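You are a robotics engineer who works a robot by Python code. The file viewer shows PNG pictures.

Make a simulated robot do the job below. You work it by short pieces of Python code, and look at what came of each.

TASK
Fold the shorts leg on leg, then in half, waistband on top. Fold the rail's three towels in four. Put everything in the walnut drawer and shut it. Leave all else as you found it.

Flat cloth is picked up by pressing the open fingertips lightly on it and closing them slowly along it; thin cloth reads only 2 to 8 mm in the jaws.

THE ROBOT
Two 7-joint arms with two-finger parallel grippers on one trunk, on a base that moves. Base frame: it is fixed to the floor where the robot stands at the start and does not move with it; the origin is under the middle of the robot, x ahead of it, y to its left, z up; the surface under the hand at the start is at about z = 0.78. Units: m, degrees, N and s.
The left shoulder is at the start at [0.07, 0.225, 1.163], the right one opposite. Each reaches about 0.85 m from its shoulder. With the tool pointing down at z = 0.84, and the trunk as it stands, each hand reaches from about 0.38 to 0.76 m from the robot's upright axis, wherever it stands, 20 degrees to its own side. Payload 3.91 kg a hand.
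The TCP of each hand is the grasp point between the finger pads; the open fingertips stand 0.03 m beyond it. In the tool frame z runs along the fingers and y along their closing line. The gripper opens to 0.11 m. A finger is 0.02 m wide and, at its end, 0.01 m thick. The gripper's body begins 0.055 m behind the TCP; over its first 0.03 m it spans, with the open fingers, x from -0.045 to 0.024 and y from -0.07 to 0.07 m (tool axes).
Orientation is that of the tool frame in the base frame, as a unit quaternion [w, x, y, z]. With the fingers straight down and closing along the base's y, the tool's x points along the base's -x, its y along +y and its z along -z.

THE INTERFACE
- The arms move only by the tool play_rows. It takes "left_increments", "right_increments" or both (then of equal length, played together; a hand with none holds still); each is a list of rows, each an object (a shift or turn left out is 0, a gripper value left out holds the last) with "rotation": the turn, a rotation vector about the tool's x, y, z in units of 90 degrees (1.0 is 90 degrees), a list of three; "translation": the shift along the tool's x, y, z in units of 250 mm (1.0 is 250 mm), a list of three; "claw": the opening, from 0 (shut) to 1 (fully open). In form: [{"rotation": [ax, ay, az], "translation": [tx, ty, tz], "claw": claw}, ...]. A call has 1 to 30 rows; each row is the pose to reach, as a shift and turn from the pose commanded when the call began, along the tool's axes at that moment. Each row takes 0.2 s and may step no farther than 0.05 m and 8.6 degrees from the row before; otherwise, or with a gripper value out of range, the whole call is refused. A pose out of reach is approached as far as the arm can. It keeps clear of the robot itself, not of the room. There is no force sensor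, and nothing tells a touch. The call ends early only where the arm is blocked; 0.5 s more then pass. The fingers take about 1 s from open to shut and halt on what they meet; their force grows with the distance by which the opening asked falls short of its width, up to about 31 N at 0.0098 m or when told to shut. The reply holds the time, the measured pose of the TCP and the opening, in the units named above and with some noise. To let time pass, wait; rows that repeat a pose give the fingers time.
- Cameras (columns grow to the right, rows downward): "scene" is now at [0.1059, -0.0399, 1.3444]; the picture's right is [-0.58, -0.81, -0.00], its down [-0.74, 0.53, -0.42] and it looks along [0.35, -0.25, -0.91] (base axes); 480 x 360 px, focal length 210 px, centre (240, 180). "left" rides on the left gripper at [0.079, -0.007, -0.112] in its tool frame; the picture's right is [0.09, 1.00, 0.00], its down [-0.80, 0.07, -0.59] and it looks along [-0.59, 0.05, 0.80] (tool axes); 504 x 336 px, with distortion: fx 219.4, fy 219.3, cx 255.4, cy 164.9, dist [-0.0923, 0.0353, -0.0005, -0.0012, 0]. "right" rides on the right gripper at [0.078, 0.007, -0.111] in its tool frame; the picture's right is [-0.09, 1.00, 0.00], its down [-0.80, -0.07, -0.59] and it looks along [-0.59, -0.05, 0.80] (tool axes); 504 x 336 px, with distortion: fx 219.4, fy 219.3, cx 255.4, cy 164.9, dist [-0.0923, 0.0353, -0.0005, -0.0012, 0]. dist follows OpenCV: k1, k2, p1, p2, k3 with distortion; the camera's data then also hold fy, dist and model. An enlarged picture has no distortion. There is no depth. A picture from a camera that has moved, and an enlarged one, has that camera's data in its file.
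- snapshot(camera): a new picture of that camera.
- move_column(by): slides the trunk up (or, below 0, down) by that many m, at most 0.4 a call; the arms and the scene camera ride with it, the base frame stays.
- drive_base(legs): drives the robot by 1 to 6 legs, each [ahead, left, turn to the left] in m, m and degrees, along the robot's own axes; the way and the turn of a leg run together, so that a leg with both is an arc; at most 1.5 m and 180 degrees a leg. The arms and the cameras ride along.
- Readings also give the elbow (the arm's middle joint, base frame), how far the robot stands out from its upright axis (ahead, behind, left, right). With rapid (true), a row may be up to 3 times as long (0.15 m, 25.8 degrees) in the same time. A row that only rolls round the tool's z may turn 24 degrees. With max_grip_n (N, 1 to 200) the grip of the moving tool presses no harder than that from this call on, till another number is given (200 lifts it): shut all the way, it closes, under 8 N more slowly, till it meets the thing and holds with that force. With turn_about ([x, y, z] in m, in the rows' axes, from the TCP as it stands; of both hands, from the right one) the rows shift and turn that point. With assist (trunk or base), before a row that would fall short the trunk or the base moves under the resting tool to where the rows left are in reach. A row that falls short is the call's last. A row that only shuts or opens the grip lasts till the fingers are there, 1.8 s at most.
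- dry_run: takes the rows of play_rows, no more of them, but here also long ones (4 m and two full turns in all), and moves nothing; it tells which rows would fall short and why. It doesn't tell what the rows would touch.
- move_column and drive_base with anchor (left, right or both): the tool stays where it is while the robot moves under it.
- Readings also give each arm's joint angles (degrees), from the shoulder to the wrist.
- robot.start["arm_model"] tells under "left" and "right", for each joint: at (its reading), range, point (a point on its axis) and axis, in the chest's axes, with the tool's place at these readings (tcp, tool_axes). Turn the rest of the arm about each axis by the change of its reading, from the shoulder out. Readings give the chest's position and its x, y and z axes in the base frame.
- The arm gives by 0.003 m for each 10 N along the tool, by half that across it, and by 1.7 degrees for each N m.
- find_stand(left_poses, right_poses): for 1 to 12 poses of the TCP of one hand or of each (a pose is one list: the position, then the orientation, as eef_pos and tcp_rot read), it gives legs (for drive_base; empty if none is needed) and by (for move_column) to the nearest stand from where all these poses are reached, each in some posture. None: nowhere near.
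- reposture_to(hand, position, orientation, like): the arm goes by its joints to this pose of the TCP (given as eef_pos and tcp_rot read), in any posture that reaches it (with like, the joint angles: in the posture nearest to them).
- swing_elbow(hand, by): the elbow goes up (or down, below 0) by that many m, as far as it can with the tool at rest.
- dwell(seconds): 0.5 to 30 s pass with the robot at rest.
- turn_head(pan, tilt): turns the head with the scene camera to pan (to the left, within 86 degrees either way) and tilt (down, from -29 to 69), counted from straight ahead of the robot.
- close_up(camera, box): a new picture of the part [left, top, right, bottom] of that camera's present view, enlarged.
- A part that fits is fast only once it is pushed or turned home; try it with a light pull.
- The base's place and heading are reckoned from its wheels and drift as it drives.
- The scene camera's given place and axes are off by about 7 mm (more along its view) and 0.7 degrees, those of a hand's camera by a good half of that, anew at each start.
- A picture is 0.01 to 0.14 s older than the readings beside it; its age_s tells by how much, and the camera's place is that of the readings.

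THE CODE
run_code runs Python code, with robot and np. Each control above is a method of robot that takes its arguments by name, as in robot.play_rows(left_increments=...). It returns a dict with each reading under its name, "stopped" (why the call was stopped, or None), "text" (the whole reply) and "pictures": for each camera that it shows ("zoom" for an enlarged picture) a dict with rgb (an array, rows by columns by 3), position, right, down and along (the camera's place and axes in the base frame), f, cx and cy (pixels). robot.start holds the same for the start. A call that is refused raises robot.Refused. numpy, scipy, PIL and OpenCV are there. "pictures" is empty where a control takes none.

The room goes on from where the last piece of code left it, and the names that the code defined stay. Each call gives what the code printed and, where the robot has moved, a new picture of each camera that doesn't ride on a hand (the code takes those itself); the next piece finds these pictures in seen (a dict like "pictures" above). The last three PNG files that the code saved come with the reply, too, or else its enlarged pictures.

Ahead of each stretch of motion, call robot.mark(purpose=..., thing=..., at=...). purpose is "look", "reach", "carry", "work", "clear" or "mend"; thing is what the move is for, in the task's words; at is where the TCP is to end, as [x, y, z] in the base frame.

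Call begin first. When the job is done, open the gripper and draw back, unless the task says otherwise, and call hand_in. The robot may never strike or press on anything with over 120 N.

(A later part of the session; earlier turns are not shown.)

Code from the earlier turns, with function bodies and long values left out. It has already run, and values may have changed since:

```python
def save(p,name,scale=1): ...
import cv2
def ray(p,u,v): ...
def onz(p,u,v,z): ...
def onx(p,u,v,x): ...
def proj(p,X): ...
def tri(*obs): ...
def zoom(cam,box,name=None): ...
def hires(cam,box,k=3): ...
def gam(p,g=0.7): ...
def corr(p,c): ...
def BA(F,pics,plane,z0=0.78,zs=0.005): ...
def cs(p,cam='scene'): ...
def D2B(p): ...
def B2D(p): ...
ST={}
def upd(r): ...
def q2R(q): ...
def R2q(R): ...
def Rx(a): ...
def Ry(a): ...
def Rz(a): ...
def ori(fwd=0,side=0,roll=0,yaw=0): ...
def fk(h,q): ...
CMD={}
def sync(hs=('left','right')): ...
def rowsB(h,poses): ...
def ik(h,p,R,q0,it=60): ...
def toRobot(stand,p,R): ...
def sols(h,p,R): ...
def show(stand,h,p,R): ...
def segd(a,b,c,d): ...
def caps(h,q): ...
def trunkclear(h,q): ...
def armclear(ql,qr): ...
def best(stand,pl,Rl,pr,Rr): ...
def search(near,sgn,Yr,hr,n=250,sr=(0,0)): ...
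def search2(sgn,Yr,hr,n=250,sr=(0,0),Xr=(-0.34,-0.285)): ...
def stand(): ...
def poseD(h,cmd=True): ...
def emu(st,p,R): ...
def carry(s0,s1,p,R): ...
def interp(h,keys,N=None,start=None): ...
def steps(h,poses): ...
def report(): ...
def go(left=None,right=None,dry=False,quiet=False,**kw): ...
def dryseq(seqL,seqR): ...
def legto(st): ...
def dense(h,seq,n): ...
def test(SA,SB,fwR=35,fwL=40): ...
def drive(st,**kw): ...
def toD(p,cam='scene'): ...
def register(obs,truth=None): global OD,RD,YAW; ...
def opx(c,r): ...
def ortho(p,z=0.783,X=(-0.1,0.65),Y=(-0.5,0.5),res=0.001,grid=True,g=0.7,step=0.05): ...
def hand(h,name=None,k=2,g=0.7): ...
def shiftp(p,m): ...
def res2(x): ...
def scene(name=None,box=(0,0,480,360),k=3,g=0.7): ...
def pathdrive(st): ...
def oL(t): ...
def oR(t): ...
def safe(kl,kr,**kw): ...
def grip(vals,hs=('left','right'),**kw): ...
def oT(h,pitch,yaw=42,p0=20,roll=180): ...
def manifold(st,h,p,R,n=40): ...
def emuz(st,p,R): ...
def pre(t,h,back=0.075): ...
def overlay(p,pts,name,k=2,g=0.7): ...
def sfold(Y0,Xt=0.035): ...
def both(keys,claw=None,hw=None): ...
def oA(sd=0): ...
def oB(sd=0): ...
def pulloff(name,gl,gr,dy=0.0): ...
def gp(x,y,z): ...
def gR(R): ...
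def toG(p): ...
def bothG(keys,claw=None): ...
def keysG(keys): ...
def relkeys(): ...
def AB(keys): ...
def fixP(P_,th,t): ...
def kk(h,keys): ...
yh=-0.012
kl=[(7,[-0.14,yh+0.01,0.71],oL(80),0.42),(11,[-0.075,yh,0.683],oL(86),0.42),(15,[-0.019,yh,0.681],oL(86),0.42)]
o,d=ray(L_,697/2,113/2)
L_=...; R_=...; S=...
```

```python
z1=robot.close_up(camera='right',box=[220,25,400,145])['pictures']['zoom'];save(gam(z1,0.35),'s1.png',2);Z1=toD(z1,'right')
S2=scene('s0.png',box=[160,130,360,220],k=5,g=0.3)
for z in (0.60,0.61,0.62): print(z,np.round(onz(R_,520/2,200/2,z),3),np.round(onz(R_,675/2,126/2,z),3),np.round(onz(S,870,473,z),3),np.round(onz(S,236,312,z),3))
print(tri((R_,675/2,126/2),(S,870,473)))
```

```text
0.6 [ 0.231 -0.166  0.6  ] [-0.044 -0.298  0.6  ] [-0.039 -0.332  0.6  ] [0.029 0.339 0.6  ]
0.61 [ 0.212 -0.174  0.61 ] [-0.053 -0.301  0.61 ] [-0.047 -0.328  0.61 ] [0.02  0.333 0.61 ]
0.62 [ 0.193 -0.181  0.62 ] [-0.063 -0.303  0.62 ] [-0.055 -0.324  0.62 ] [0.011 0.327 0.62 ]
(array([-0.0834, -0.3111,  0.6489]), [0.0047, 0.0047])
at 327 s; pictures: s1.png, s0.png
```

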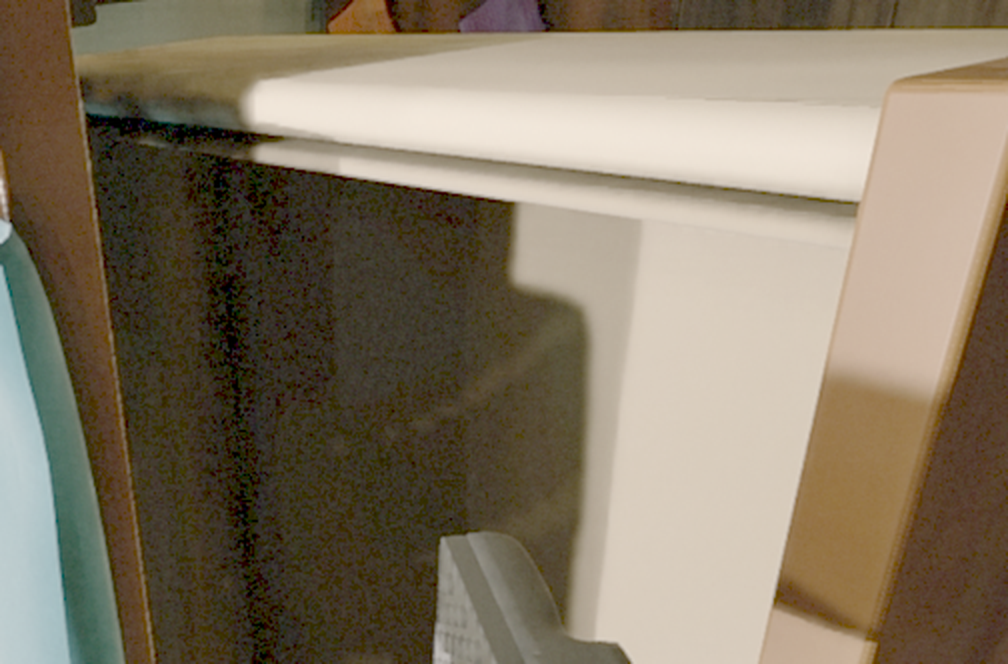

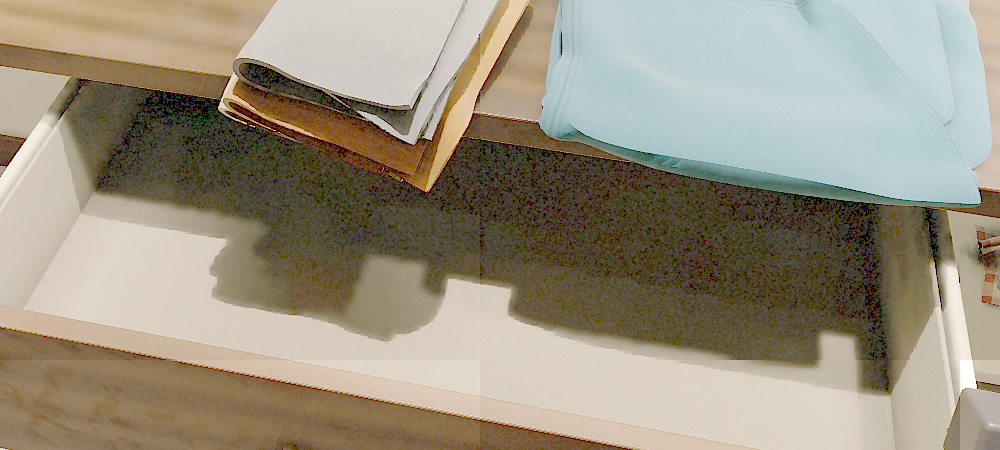

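```python
go([(6,[-0.35,yh,0.6805],oL(71),None),(10,[-0.41,yh,0.6805],oL(66),None)],None,dry=True)
go([(6,[-0.335,yh,0.6805],oL(72),None)],None)
S=scene('s0.png',box=[100,90,420,330],k=3,g=0.5)
print(np.round(onz(S,0,0,0.681),3), proj(S,[[poseD('left')[0][0]+0.005,0.071,0.681],[poseD('left')[0][0]+0.005,-0.066,0.681]]))
```

```text
{'left': (0.018, 1.3)} 10
every row is in reach
t 328.4 stand [-0.711 -0.089 -1.015] chest z 1.0692 stopped None
  left at [-0.3323 -0.0111  0.68  ] off mm [ 2.7  0.9 -0.5] deg 0.4 open 0.0097 q [1.6, 30.1, -83.4, 110.4, 81.7, -21.5, -79.7] elbow [-0.62  0.27  0.8 ]
  right at [-0.2085 -0.298   0.8394] off mm [ 0.3  0.  -0.4] deg 0.0 open 0.0678 q [84.6, 71.9, -112.8, 134.7, -1.7, -61.5, 8.4] elbow [-0.54 -0.6   1.05]
[0.475 1.03  0.681] [[326.3199 476.1425]
 [467.6084 507.7191]]
at 328 s; pictures: scene, s0.png
```

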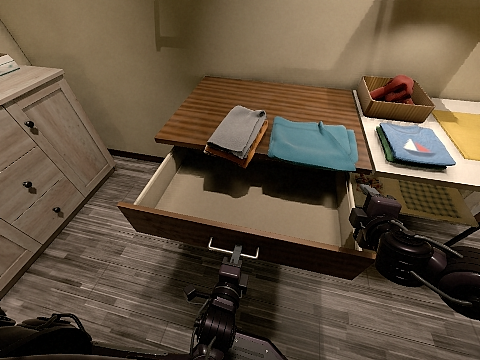

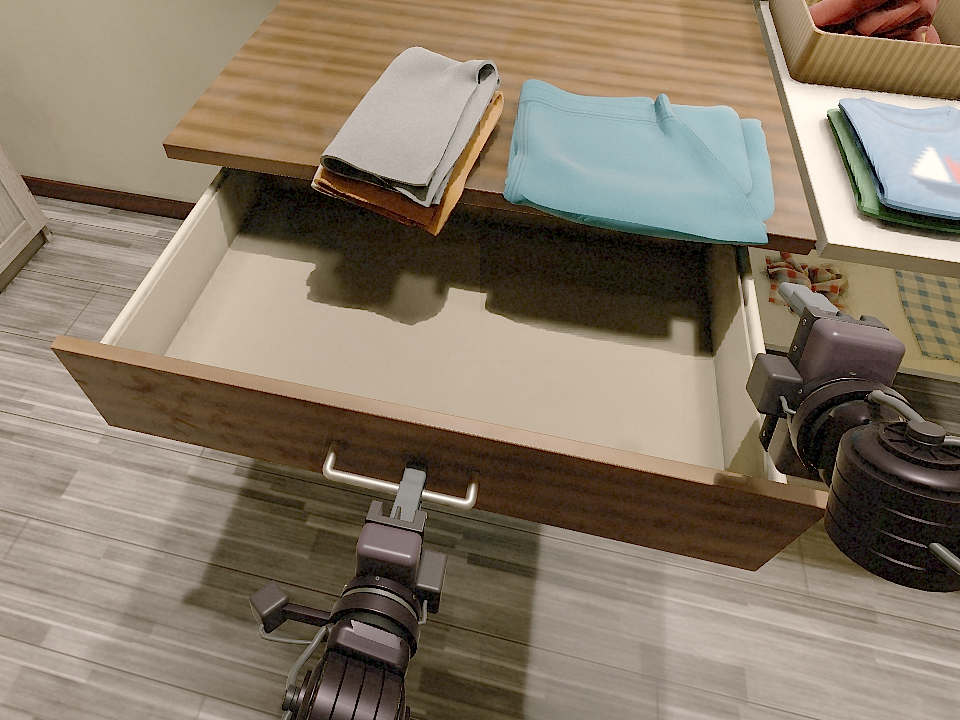

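```python
for X_,t_ in ((-0.365,69),(-0.395,67)):
    go([(4,[X_,yh,0.6805],oL(t_),None)],None,max_grip_n=16)
    lag=poseD('left',False)[0][0]-X_ if False else B2D(ST['left_eef_pos'])[0]-X_
    S=scene('s0.png',box=[100,90,420,330],k=3,g=0.5)
    print('lag',lag,proj(S,[[X_+lag+0.005,0.071,0.681],[X_+lag+0.005,-0.066,0.681]]))
    if lag>0.005: break
L_=hand('left','s1.png',g=0.5)
```

```text
t 329.7 stand [-0.711 -0.089 -1.015] chest z 1.069 stopped None
  left at [-0.363  -0.0111  0.6803] off mm [ 2.   0.9 -0.2] deg 0.6 open 0.01 q [-7.6, 29.7, -78.4, 114.5, 79.6, -17.6, -84.3] elbow [-0.66  0.27  0.8 ]
  right at [-0.2084 -0.2979  0.8395] off mm [ 0.4  0.1 -0.3] deg 0.0 open 0.0678 q [84.6, 71.9, -112.7, 134.7, -1.9, -61.5, 8.6] elbow [-0.53 -0.6   1.05]
lag 0.0020002092077695544 [[316.7609 504.3091]
 [462.2621 537.9304]]
t 330.8 stand [-0.711 -0.089 -1.015] chest z 1.0691 stopped None
  left at [-0.3905 -0.011   0.6805] off mm [4.5 1.  0. ] deg 0.7 open 0.01 q [-16.8, 28.8, -73.6, 117.6, 76.5, -13.2, -87.9] elbow [-0.7   0.26  0.81]
  right at [-0.2082 -0.2985  0.8395] off mm [ 0.6 -0.4 -0.3] deg 0.0 open 0.0678 q [84.6, 71.9, -112.6, 134.7, -2.0, -61.5, 8.6] elbow [-0.54 -0.6   1.05]
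lag 0.004501661670772095 [[306.2504 533.9831]
 [456.1707 569.7597]]
at 331 s; pictures: scene, s0.png, s1.png
```

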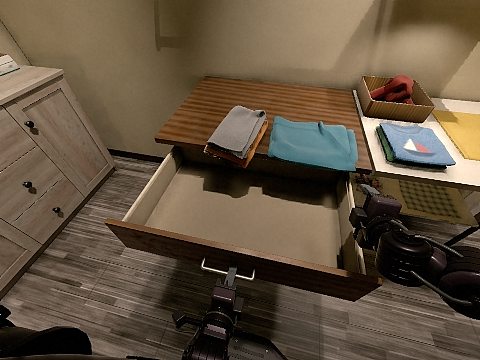

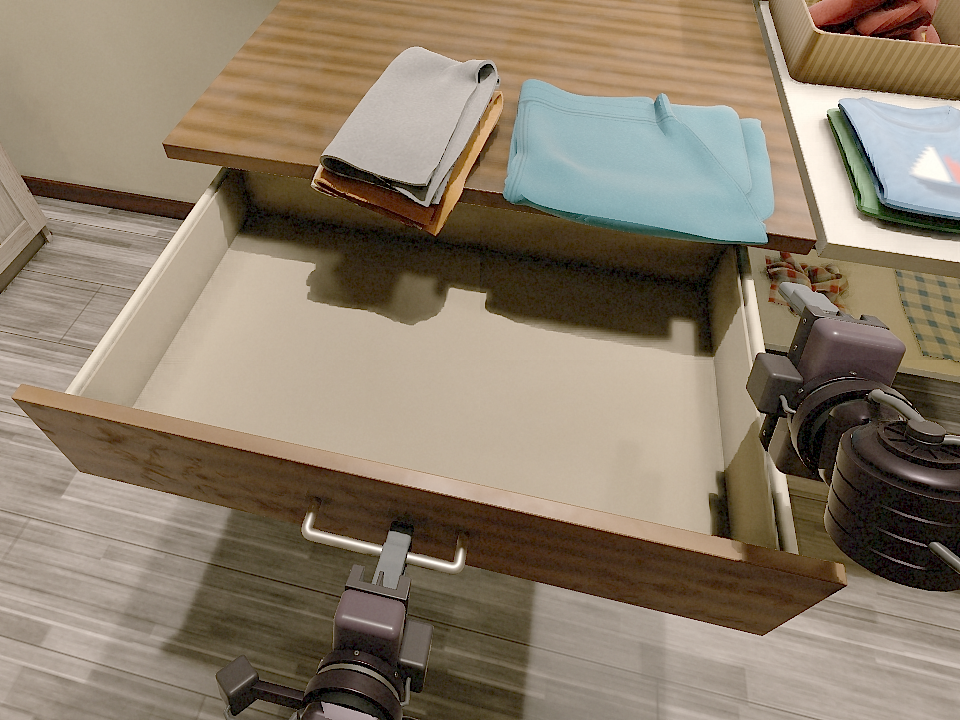

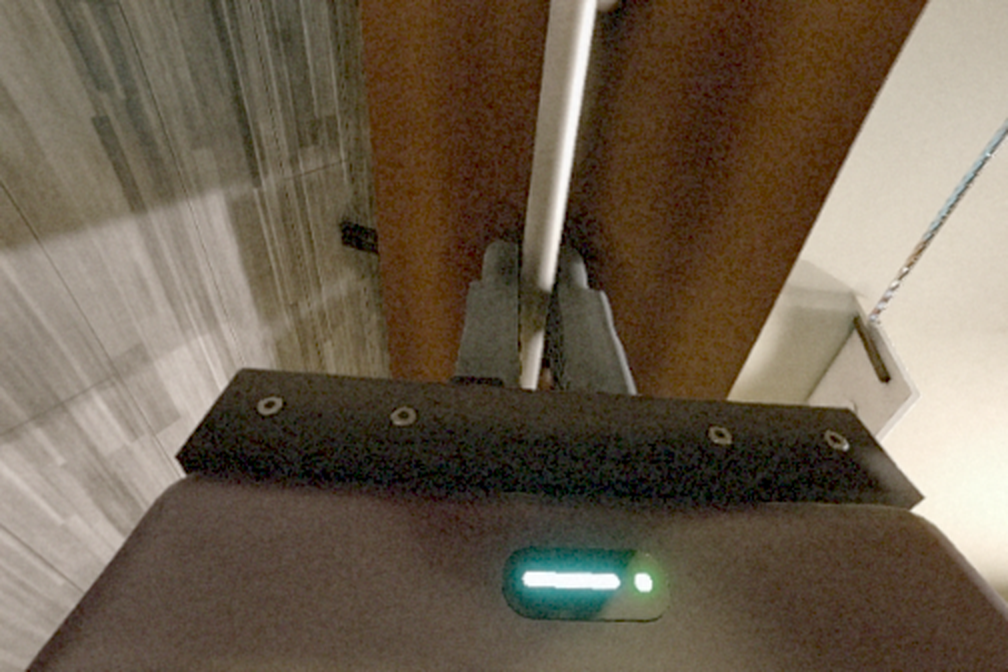

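```python
R_=hand('right','s1.png',g=0.45)
for z in (0.74,0.748,0.755): print('front top',z,[np.round(onz(S,c,r,z),3) for c,r in((13,397),(23,385),(846,586),(843,563))])
for z in (0.70,0.72,0.735): print('side top',z,[np.round(onz(S,c,r,z),3) for c,r in((232,172),(84,395),(738,248),(779,548))])
for z in (0.60,0.61,0.62,0.63): print('floor',z,[np.round(onz(S,c,r,z),3) for c,r in((246,213),(137,402),(710,281),(727,535))])
for z in (0.58,0.59,0.6): print('front bottom',z,[np.round(onz(S,c,r,z),3) for c,r in((79,471),(763,635))])
S2=scene('s0.png',box=[90,120,400,310],k=4,g=0.4)
```

```text
front top 0.74 [array([-0.345,  0.368,  0.74 ]), array([-0.331,  0.367,  0.74 ]), array([-0.349, -0.36 ,  0.74 ]), array([-0.331, -0.362,  0.74 ])]
front top 0.748 [array([-0.348,  0.361,  0.748]), array([-0.335,  0.36 ,  0.748]), array([-0.352, -0.356,  0.748]), array([-0.335, -0.357,  0.748])]
front top 0.755 [array([-0.351,  0.355,  0.755]), array([-0.338,  0.355,  0.755]), array([-0.355, -0.352,  0.755]), array([-0.338, -0.353,  0.755])]
side top 0.7 [array([0.053, 0.334, 0.7  ]), array([-0.31 ,  0.333,  0.7  ]), array([ 0.055, -0.338,  0.7  ]), array([-0.313, -0.333,  0.7  ])]
side top 0.72 [array([0.031, 0.32 , 0.72 ]), array([-0.319,  0.319,  0.72 ]), array([ 0.033, -0.328,  0.72 ]), array([-0.322, -0.324,  0.72 ])]
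side top 0.735 [array([0.015, 0.309, 0.735]), array([-0.326,  0.308,  0.735]), array([ 0.016, -0.321,  0.735]), array([-0.328, -0.317,  0.735])]
floor 0.6 [array([0.076, 0.345, 0.6  ]), array([-0.26 ,  0.339,  0.6  ]), array([ 0.089, -0.34 ,  0.6  ]), array([-0.267, -0.329,  0.6  ])]
floor 0.61 [array([0.066, 0.338, 0.61 ]), array([-0.265,  0.333,  0.61 ]), array([ 0.079, -0.336,  0.61 ]), array([-0.271, -0.325,  0.61 ])]
floor 0.62 [array([0.056, 0.332, 0.62 ]), array([-0.269,  0.327,  0.62 ]), array([ 0.069, -0.332,  0.62 ]), array([-0.276, -0.322,  0.62 ])]
floor 0.63 [array([0.047, 0.326, 0.63 ]), array([-0.274,  0.32 ,  0.63 ]), array([ 0.06 , -0.328,  0.63 ]), array([-0.28 , -0.318,  0.63 ])]
front bottom 0.58 [array([-0.346,  0.37 ,  0.58 ]), array([-0.348, -0.362,  0.58 ])]
front bottom 0.59 [array([-0.349,  0.363,  0.59 ]), array([-0.351, -0.357,  0.59 ])]
front bottom 0.6 [array([-0.352,  0.357,  0.6  ]), array([-0.354, -0.353,  0.6  ])]
at 331 s; pictures: s1.png, s0.png
```

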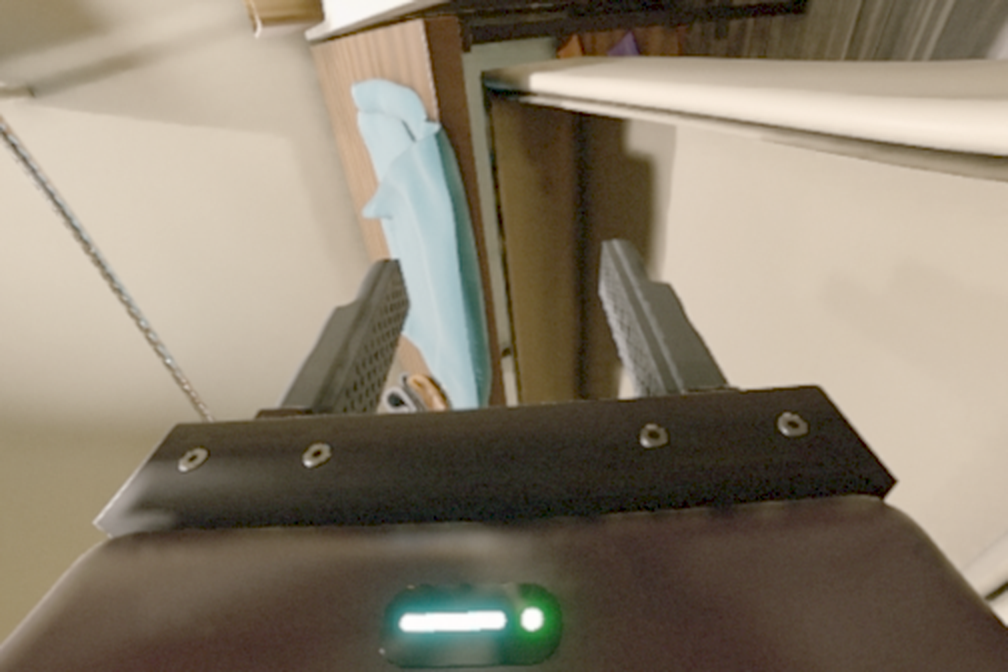

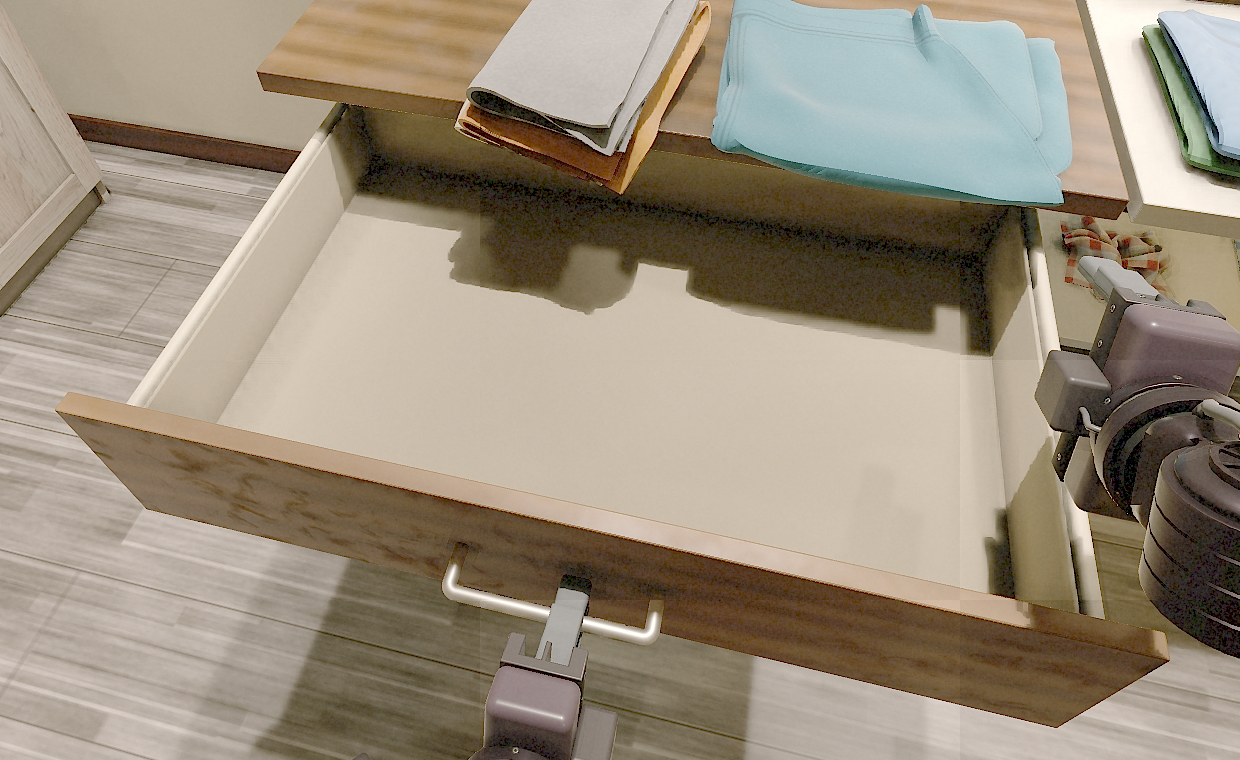

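```python
print(tri((S2,935,331),(R_,655/2,160/2)),tri((S2,935,307),(R_,626/2,150/2)))
for z in (0.60,0.61,0.62,0.63): print(z,np.round(onz(R_,583/2,250/2,z),3),np.round(onz(S2,700,222,z),3),np.round(onz(S2,900,252,z),3))
o,d=ray(R_,495/2,200/2);print([np.round(o+d*(X_-o[0])/d[0],3) for X_ in(0.05,0.06,0.07)])
```

```text
(array([-0.0427, -0.2761,  0.6207]), [0.0017, 0.0017]) (array([-0.0109, -0.2781,  0.6207]), [0.0004, 0.0004])
0.6 [ 0.082 -0.144  0.6  ] [ 0.069 -0.042  0.6  ] [ 0.073 -0.252  0.6  ]
0.61 [ 0.068 -0.152  0.61 ] [ 0.06  -0.042  0.61 ] [ 0.063 -0.249  0.61 ]
0.62 [ 0.054 -0.16   0.62 ] [ 0.05  -0.042  0.62 ] [ 0.054 -0.246  0.62 ]
0.63 [ 0.04  -0.169  0.63 ] [ 0.041 -0.043  0.63 ] [ 0.044 -0.244  0.63 ]
[array([ 0.05 , -0.242,  0.721]), array([ 0.06 , -0.239,  0.716]), array([ 0.07 , -0.235,  0.712])]
at 331 s; pictures: none, as the robot has not moved
```

```python
S=scene('s0.png',box=[190,95,290,175],k=6,g=0.55)
save(cv2.resize(gam(S,0.5),None,fx=2,fy=2,interpolation=cv2.INTER_CUBIC),'s0.png')
save(ortho(S,z=0.83,X=(-0.12,0.25),Y=(-0.05,0.25),res=0.0005,step=0.02),'s1.png')
```

```text
at 331 s; pictures: s0.png, s1.png
```

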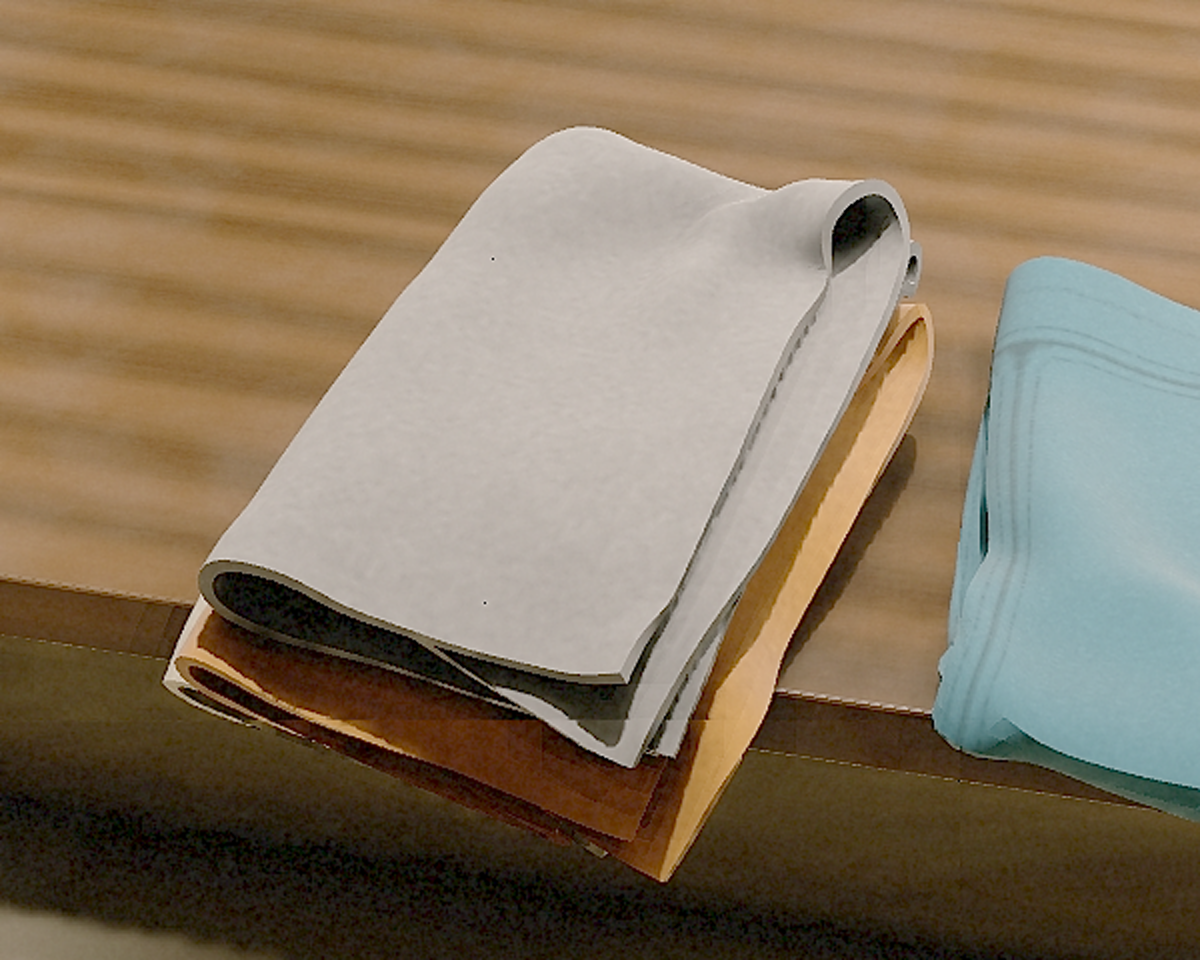

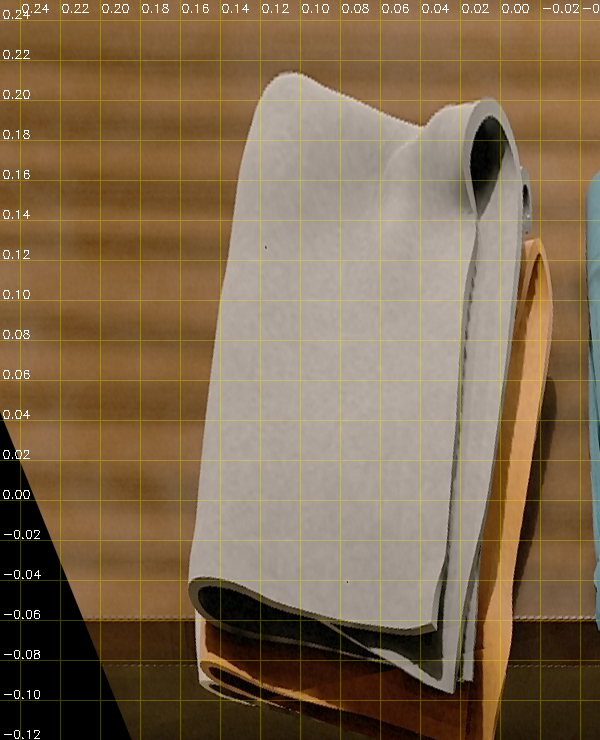

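```python
report()
def oP(t,yw=-8): return Rz(yw)@oL(t)
p0=B2D(ST['left_eef_pos']);a0=oL(67)[:,2];print(p0)
kl=[(3,p0-0.043*a0,oL(67),0.42),(8,[-0.425,0.02,0.80],oL(62),0.6),(12,[-0.36,0.07,0.865],oP(62,-4),0.8),(20,[-0.14,0.114,0.808],oP(70),1.0)]
go(kl,None,dry=True);
```

```text
t 330.8 stand [-0.711 -0.089 -1.015] chest z 1.0691 stopped None
  left at [-0.3905 -0.011   0.6805] off mm [4.5 1.  0. ] deg 0.7 open 0.01 q [-16.8, 28.8, -73.6, 117.6, 76.5, -13.2, -87.9] elbow [-0.7   0.26  0.81]
  right at [-0.2082 -0.2985  0.8395] off mm [ 0.6 -0.4 -0.3] deg 0.0 open 0.0678 q [84.6, 71.9, -112.6, 134.7, -2.0, -61.5, 8.6] elbow [-0.54 -0.6   1.05]
[-0.3905 -0.011   0.6805]
{'left': (0.036, 1.1)} 20
left hand would fall short: row 6, 7, 8, 9, 10, 11, 12, 13, 14, 15, 16, 17 (row 6: the arm would meet the robot's body; short by 0.025 m and 1.0 degrees; another posture of the arm reaches the last pose; with assist the robot looks for a place from which the rows are in reach)
at 331 s; pictures: scene
```

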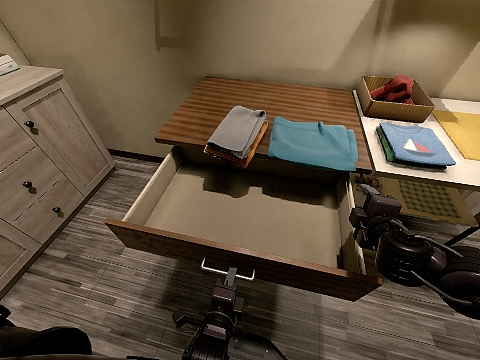

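```python
for (y1,yw1,y2,yw2) in [(0.07,-20,0.12,-22),(0.10,-10,0.16,-12),(0.04,-25,0.09,-30)]:
    kl=[(3,p0-0.043*a0,oL(67),0.42),(8,[-0.425,y1,0.775],oP(65,yw1),0.6),(12,[-0.375,y2,0.845],oP(65,yw2),0.8),(21,[-0.14,0.114,0.808],oP(70),1.0)]
    print(y1,yw1);go(kl,None,dry=True)
```

```text
0.07 -20
{'left': (0.034, 4.0)} 21
left hand would fall short: row 8, 9, 10, 11, 12, 13, 14, 15, 16 (row 8: joint 4 at its end (1 is at the shoulder); short by 0.023 m and 4.0 degrees; another posture of the arm reaches the last pose; with assist the robot looks for a place from which the rows are in reach)
0.1 -10
{'left': (0.034, 2.0)} 21
left hand would fall short: row 8, 9, 10, 11, 12, 13, 14, 15, 16 (row 8: joint 4, 5 at its end (1 is at the shoulder); short by 0.021 m and 1.0 degrees; another posture of the arm reaches the last pose; with assist the robot looks for a place from which the rows are in reach)
0.04 -25
{'left': (0.034, 5.0)} 21
left hand would fall short: row 8, 9, 10, 11, 12, 13, 14, 15, 16 (row 8: joint 4 at its end (1 is at the shoulder); short by 0.019 m and 4.0 degrees; another posture of the arm reaches the last pose; with assist the robot looks for a place from which the rows are in reach)
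at 331 s; pictures: scene
```

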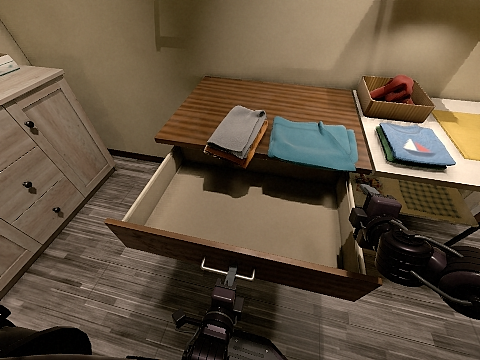

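```python
robot.mark(purpose='clear',thing='walnut drawer (handle)',at=[float(x) for x in D2B([-0.43,yh,0.82])])
CMD['left'][0]=D2B(p0)
go([(2,p0,oL(67),0.4),(5,p0-0.043*a0,oL(67),0.42)],None,max_grip_n=200) if False else None
sync(('left',));CMD['left'][2]=0.0
go([(1,p0,oL(67),0.42),(4,p0-0.043*a0,oL(67),0.42)],None,max_grip_n=200)
L_=hand('left','s1.png',g=0.5)
print(ST['left_opening'])
```

```text
t 332.0 stand [-0.711 -0.089 -1.015] chest z 1.0695 stopped None
  left at [-0.4338 -0.0125  0.6967] off mm [-3.7 -1.5 -0.6] deg 0.6 open 0.046 q [-31.1, 27.5, -67.9, 123.4, 71.4, -4.2, -93.2] elbow [-0.76  0.26  0.83]
  right at [-0.2089 -0.2985  0.8395] off mm [-0.1 -0.5 -0.3] deg 0.0 open 0.0678 q [84.6, 71.8, -112.8, 134.5, -1.8, -61.4, 8.5] elbow [-0.53 -0.59  1.05]
0.046
at 332 s; pictures: scene, s1.png
```

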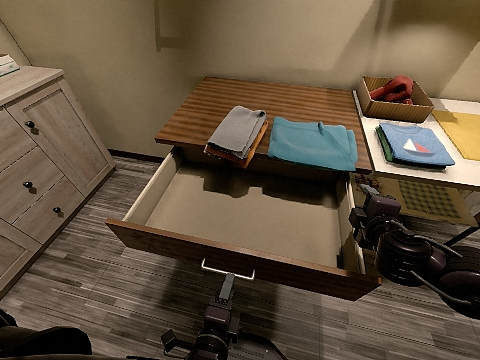

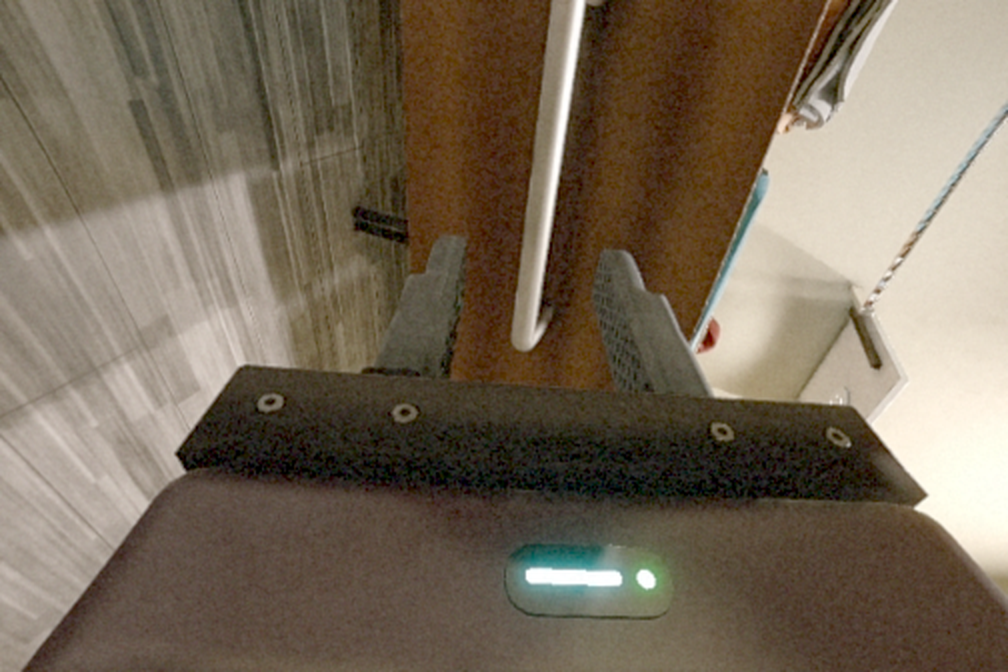

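```python
r=upd(robot.move_column(by=0.13));sync();report()
robot.mark(purpose='reach',thing='towel pile (hem end)',at=[float(x) for x in D2B([-0.03,0.098,0.78])])
kl=[(4,[-0.35,0.02,0.845],oP(67,-2),0.6),(13,[-0.14,0.114,0.803],oP(70),1.0)]
if safe(kl,None):
    L_=hand('left','s1.png',g=0.55);S=scene('s0.png',box=[150,90,390,270],k=4,g=0.55)
```

```text
t 334.2 stand [-0.711 -0.089 -1.015] chest z 1.1987 stopped None
  left at [-0.433  -0.0122  0.8257] off mm [0. 0. 0.] deg 0.0 open 0.046 q [-31.2, 27.5, -67.8, 123.3, 71.3, -4.1, -93.1] elbow [-0.76  0.26  0.96]
  right at [-0.2085 -0.2984  0.9689] off mm [0. 0. 0.] deg 0.0 open 0.0678 q [84.8, 71.8, -112.9, 134.6, -2.2, -61.4, 8.9] elbow [-0.53 -0.59  1.18]
{'left': (0.032, 0.7)} 13
every row is in reach
t 337.2 stand [-0.711 -0.089 -1.015] chest z 1.1984 stopped None
  left at [-0.1402  0.1146  0.8047] off mm [-0.2  0.6  1.7] deg 0.3 open 0.11 q [1.6, 42.2, -40.4, 100.5, 22.2, -21.1, -51.2] elbow [-0.61  0.33  0.97]
  right at [-0.2086 -0.2978  0.9699] off mm [-0.1  0.6  1. ] deg 0.0 open 0.0678 q [84.9, 72.1, -112.8, 135.0, -2.2, -61.6, 8.8] elbow [-0.54 -0.6   1.18]
at 337 s; pictures: scene, s1.png, s0.png
```

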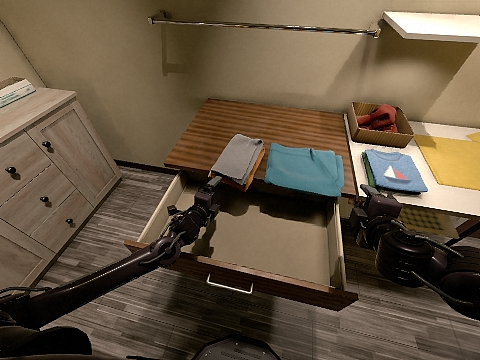

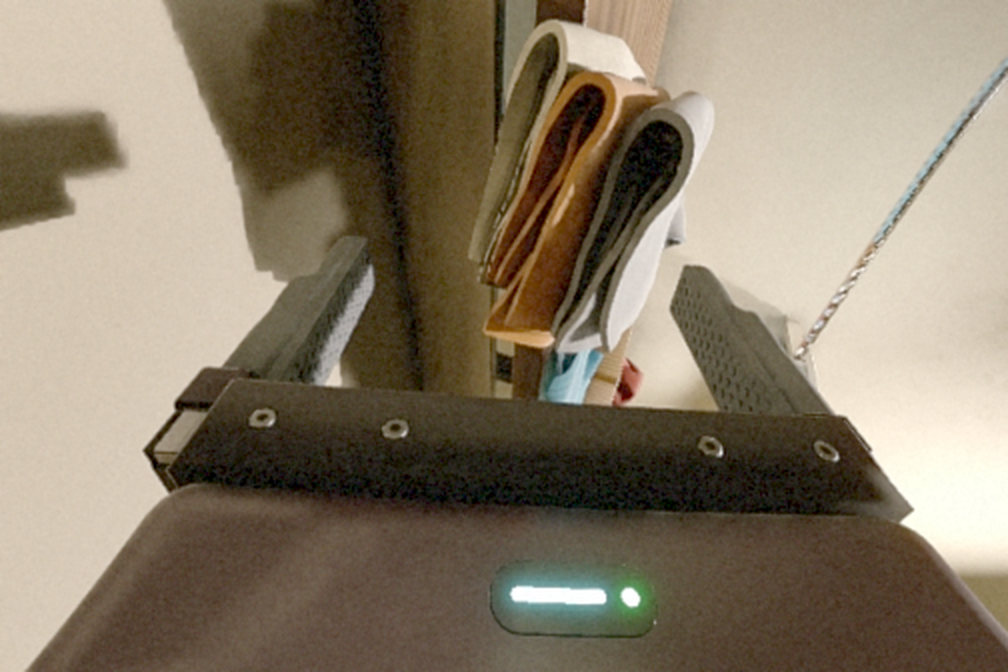

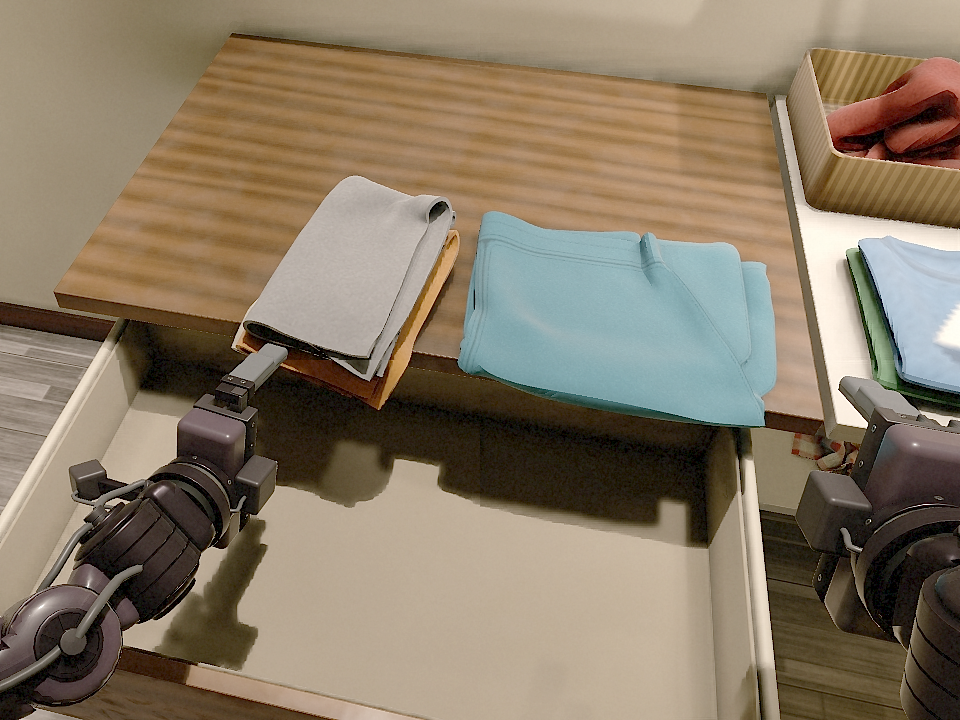

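```python
def onplane(P_,c,r,p0_,n):
    o,d=ray(P_,c,r);return o+d*((np.array(p0_)-o)@n)/(d@n)
nn=Rz(-10)@np.array([1,0,0.])
for nm,(c,r) in dict(wbot1=(505,110),wbot2=(490,170),wbot3=(472,255),wl=(553,22),ol=(590,72),gl=(670,108),gtop1=(690,150),gtop2=(650,225),gtop3=(612,290),gr=(607,350),orr=(485,330)).items():
    print(nm,np.round(onplane(L_,c/2,r/2,[-0.043,0.10,0],nn),3))
print(tri((L_,485/2,330/2),(S,379,408)),tri((L_,607/2,350/2),(S,367,358)),tri((L_,672/2,108/2),(S,243,325)),tri((L_,553/2,22/2),(S,232,347)))
print(proj(L_,[[0.02,0.095,0.83],[0.02,0.095,0.84],[0.02,0.095,0.85],[0.1,0.085,0.84]])*2)
```

```text
wbot1 [-0.036  0.142  0.755]
wbot2 [-0.041  0.114  0.75 ]
wbot3 [-0.049  0.066  0.743]
wl [-0.029  0.178  0.773]
ol [-0.032  0.162  0.792]
gl [-0.034  0.154  0.827]
gtop1 [-0.036  0.139  0.84 ]
gtop2 [-0.042  0.104  0.832]
gtop3 [-0.049  0.067  0.822]
gr [-0.055  0.03   0.828]
orr [-0.057  0.02   0.754]
(array([-0.059 ,  0.0215,  0.7548]), [0.0, 0.0]) (array([-0.0608,  0.0341,  0.8274]), [0.0011, 0.0011]) (array([-0.0468,  0.1564,  0.8278]), [0.001, 0.001]) (array([-0.0296,  0.1786,  0.7731]), [0.0, 0.0])
[[655.8924 188.2006]
 [672.9875 191.7897]
 [690.2899 195.4609]
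 [678.4058 159.4625]]
at 337 s; pictures: none, as the robot has not moved
```

```python
go([(7,[-0.029,0.097,0.800],oP(70),1.0),(10,[-0.029,0.097,0.772],oP(70),1.0),(13,[-0.047,0.0995,0.771],oP(70),1.0)],None)
L_=hand('left','s1.png',g=0.55);S=scene('s0.png',box=[180,110,320,230],k=6,g=0.55)
```

```text
t 340.2 stand [-0.711 -0.089 -1.015] chest z 1.1984 stopped None
  left at [-0.0451  0.0987  0.7765] off mm [ 1.9 -0.8  5.5] deg 0.9 open 0.11 q [16.9, 29.2, -41.8, 76.9, 14.7, -14.3, -50.8] elbow [-0.54  0.27  0.95]
  right at [-0.2086 -0.2983  0.9698] off mm [-0.1  0.1  0.9] deg 0.0 open 0.0678 q [84.9, 72.1, -112.8, 135.0, -2.2, -61.6, 8.8] elbow [-0.54 -0.6   1.18]
at 340 s; pictures: scene, s1.png, s0.png
```

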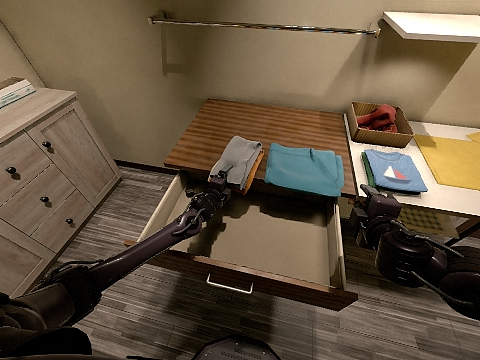

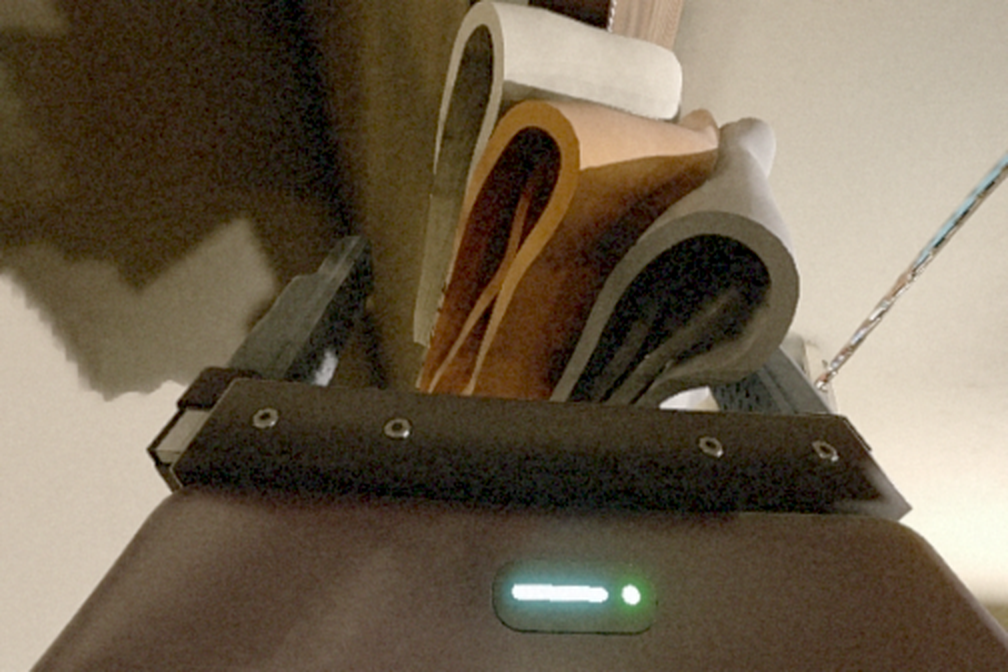

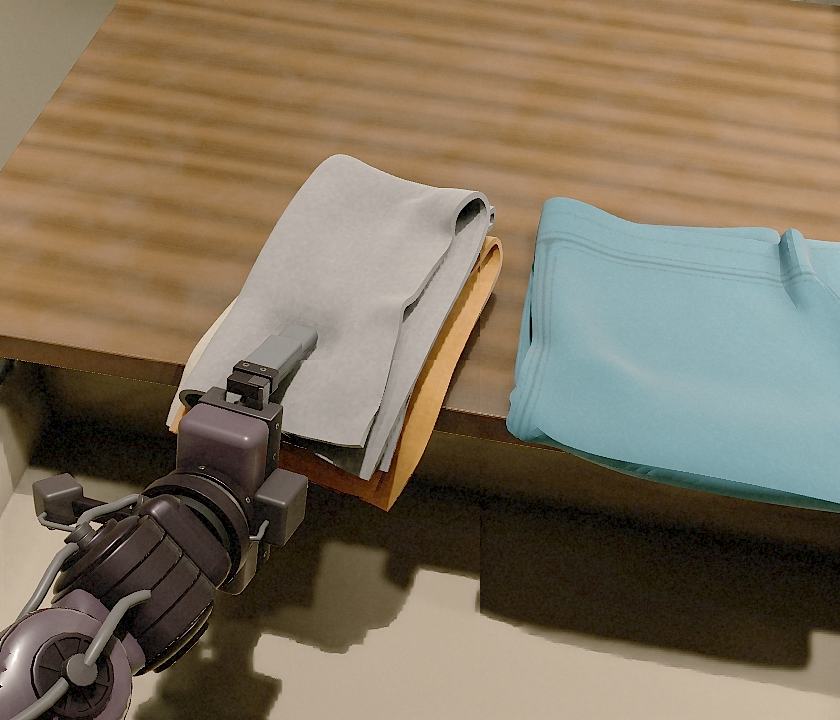

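```python
go([(6,[-0.040,0.099,0.810],oP(70),0.36),(8,[-0.040,0.099,0.811],oP(70),0.0)],None)
L_=hand('left','s1.png',g=0.55);S=scene('s0.png',box=[180,110,320,230],k=6,g=0.55)
```

```text
t 351.8 stand [-0.711 -0.089 -1.015] chest z 1.1984 stopped None
  left at [-0.0397  0.099   0.8136] off mm [ 0.3 -0.   2.6] deg 0.3 open 0.0305 q [17.6, 31.8, -40.0, 83.2, 11.6, -20.3, -50.2] elbow [-0.53  0.28  0.95]
  right at [-0.2086 -0.2982  0.9699] off mm [-0.1  0.2  1. ] deg 0.0 open 0.0678 q [85.0, 72.1, -112.8, 135.0, -2.2, -61.6, 8.8] elbow [-0.54 -0.6   1.18]
at 353 s; pictures: scene, s1.png, s0.png
```

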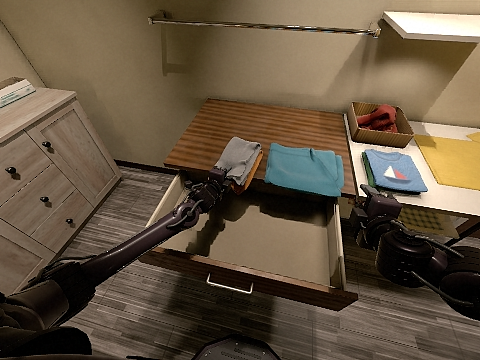

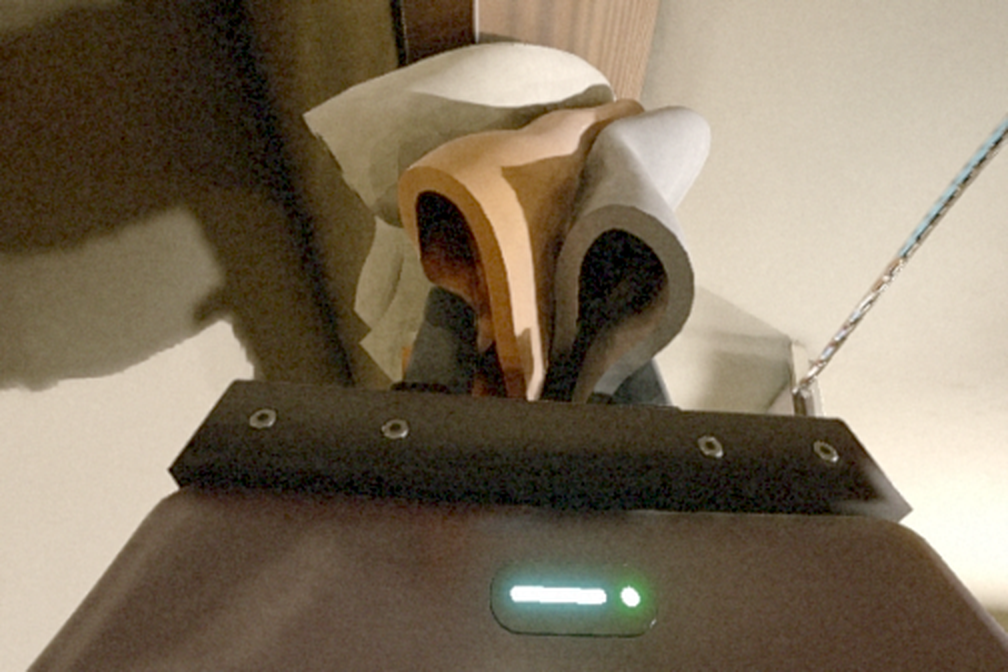

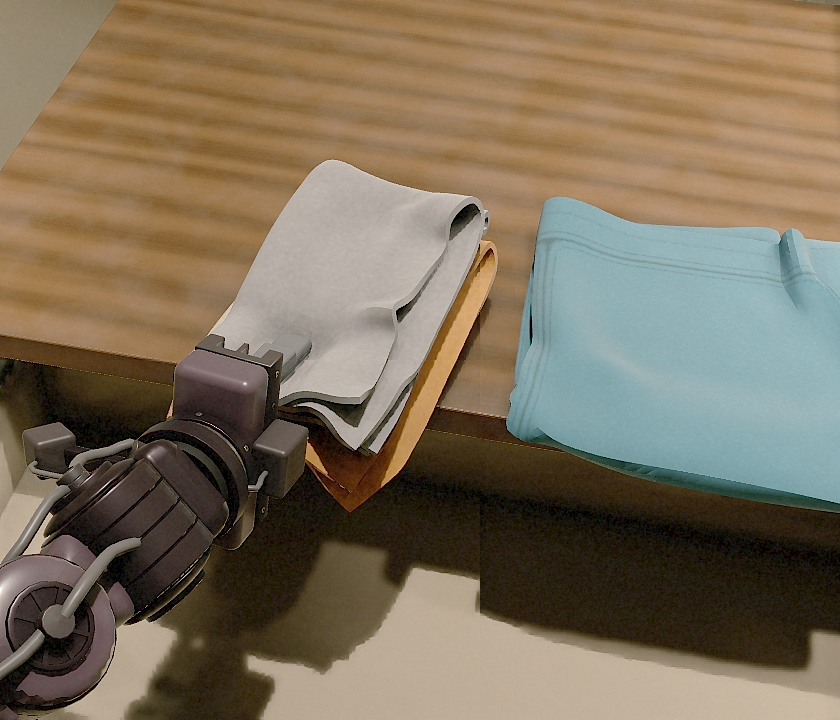

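```python
z1=robot.close_up(camera='left',box=[140,40,320,210])['pictures']['zoom'];save(gam(z1,0.4),'s0.png',2)
R_=hand('right','s1.png',g=0.5)
z2=robot.close_up(camera='scene',box=[200,160,260,205])['pictures']['zoom'];save(gam(z2,0.4),'s2.png',2)
p,R=poseD('left');w=ST['left_opening']
tips=[p+0.03*R[:,2]+s_*w/2*R[:,1]+0.01*R[:,0] for s_ in(1,-1)]
print(np.round(tips,3),proj(L_,tips)*2,proj(toD(z1,'left'),tips)*2)
```

```text
[[-0.006  0.104  0.815]
 [-0.016  0.106  0.786]] [[565.8663 253.7272]
 [479.6122 246.94  ]] [[707.7242 345.9246]
 [545.3767 333.2873]]
at 355 s; pictures: s0.png, s1.png, s2.png
```

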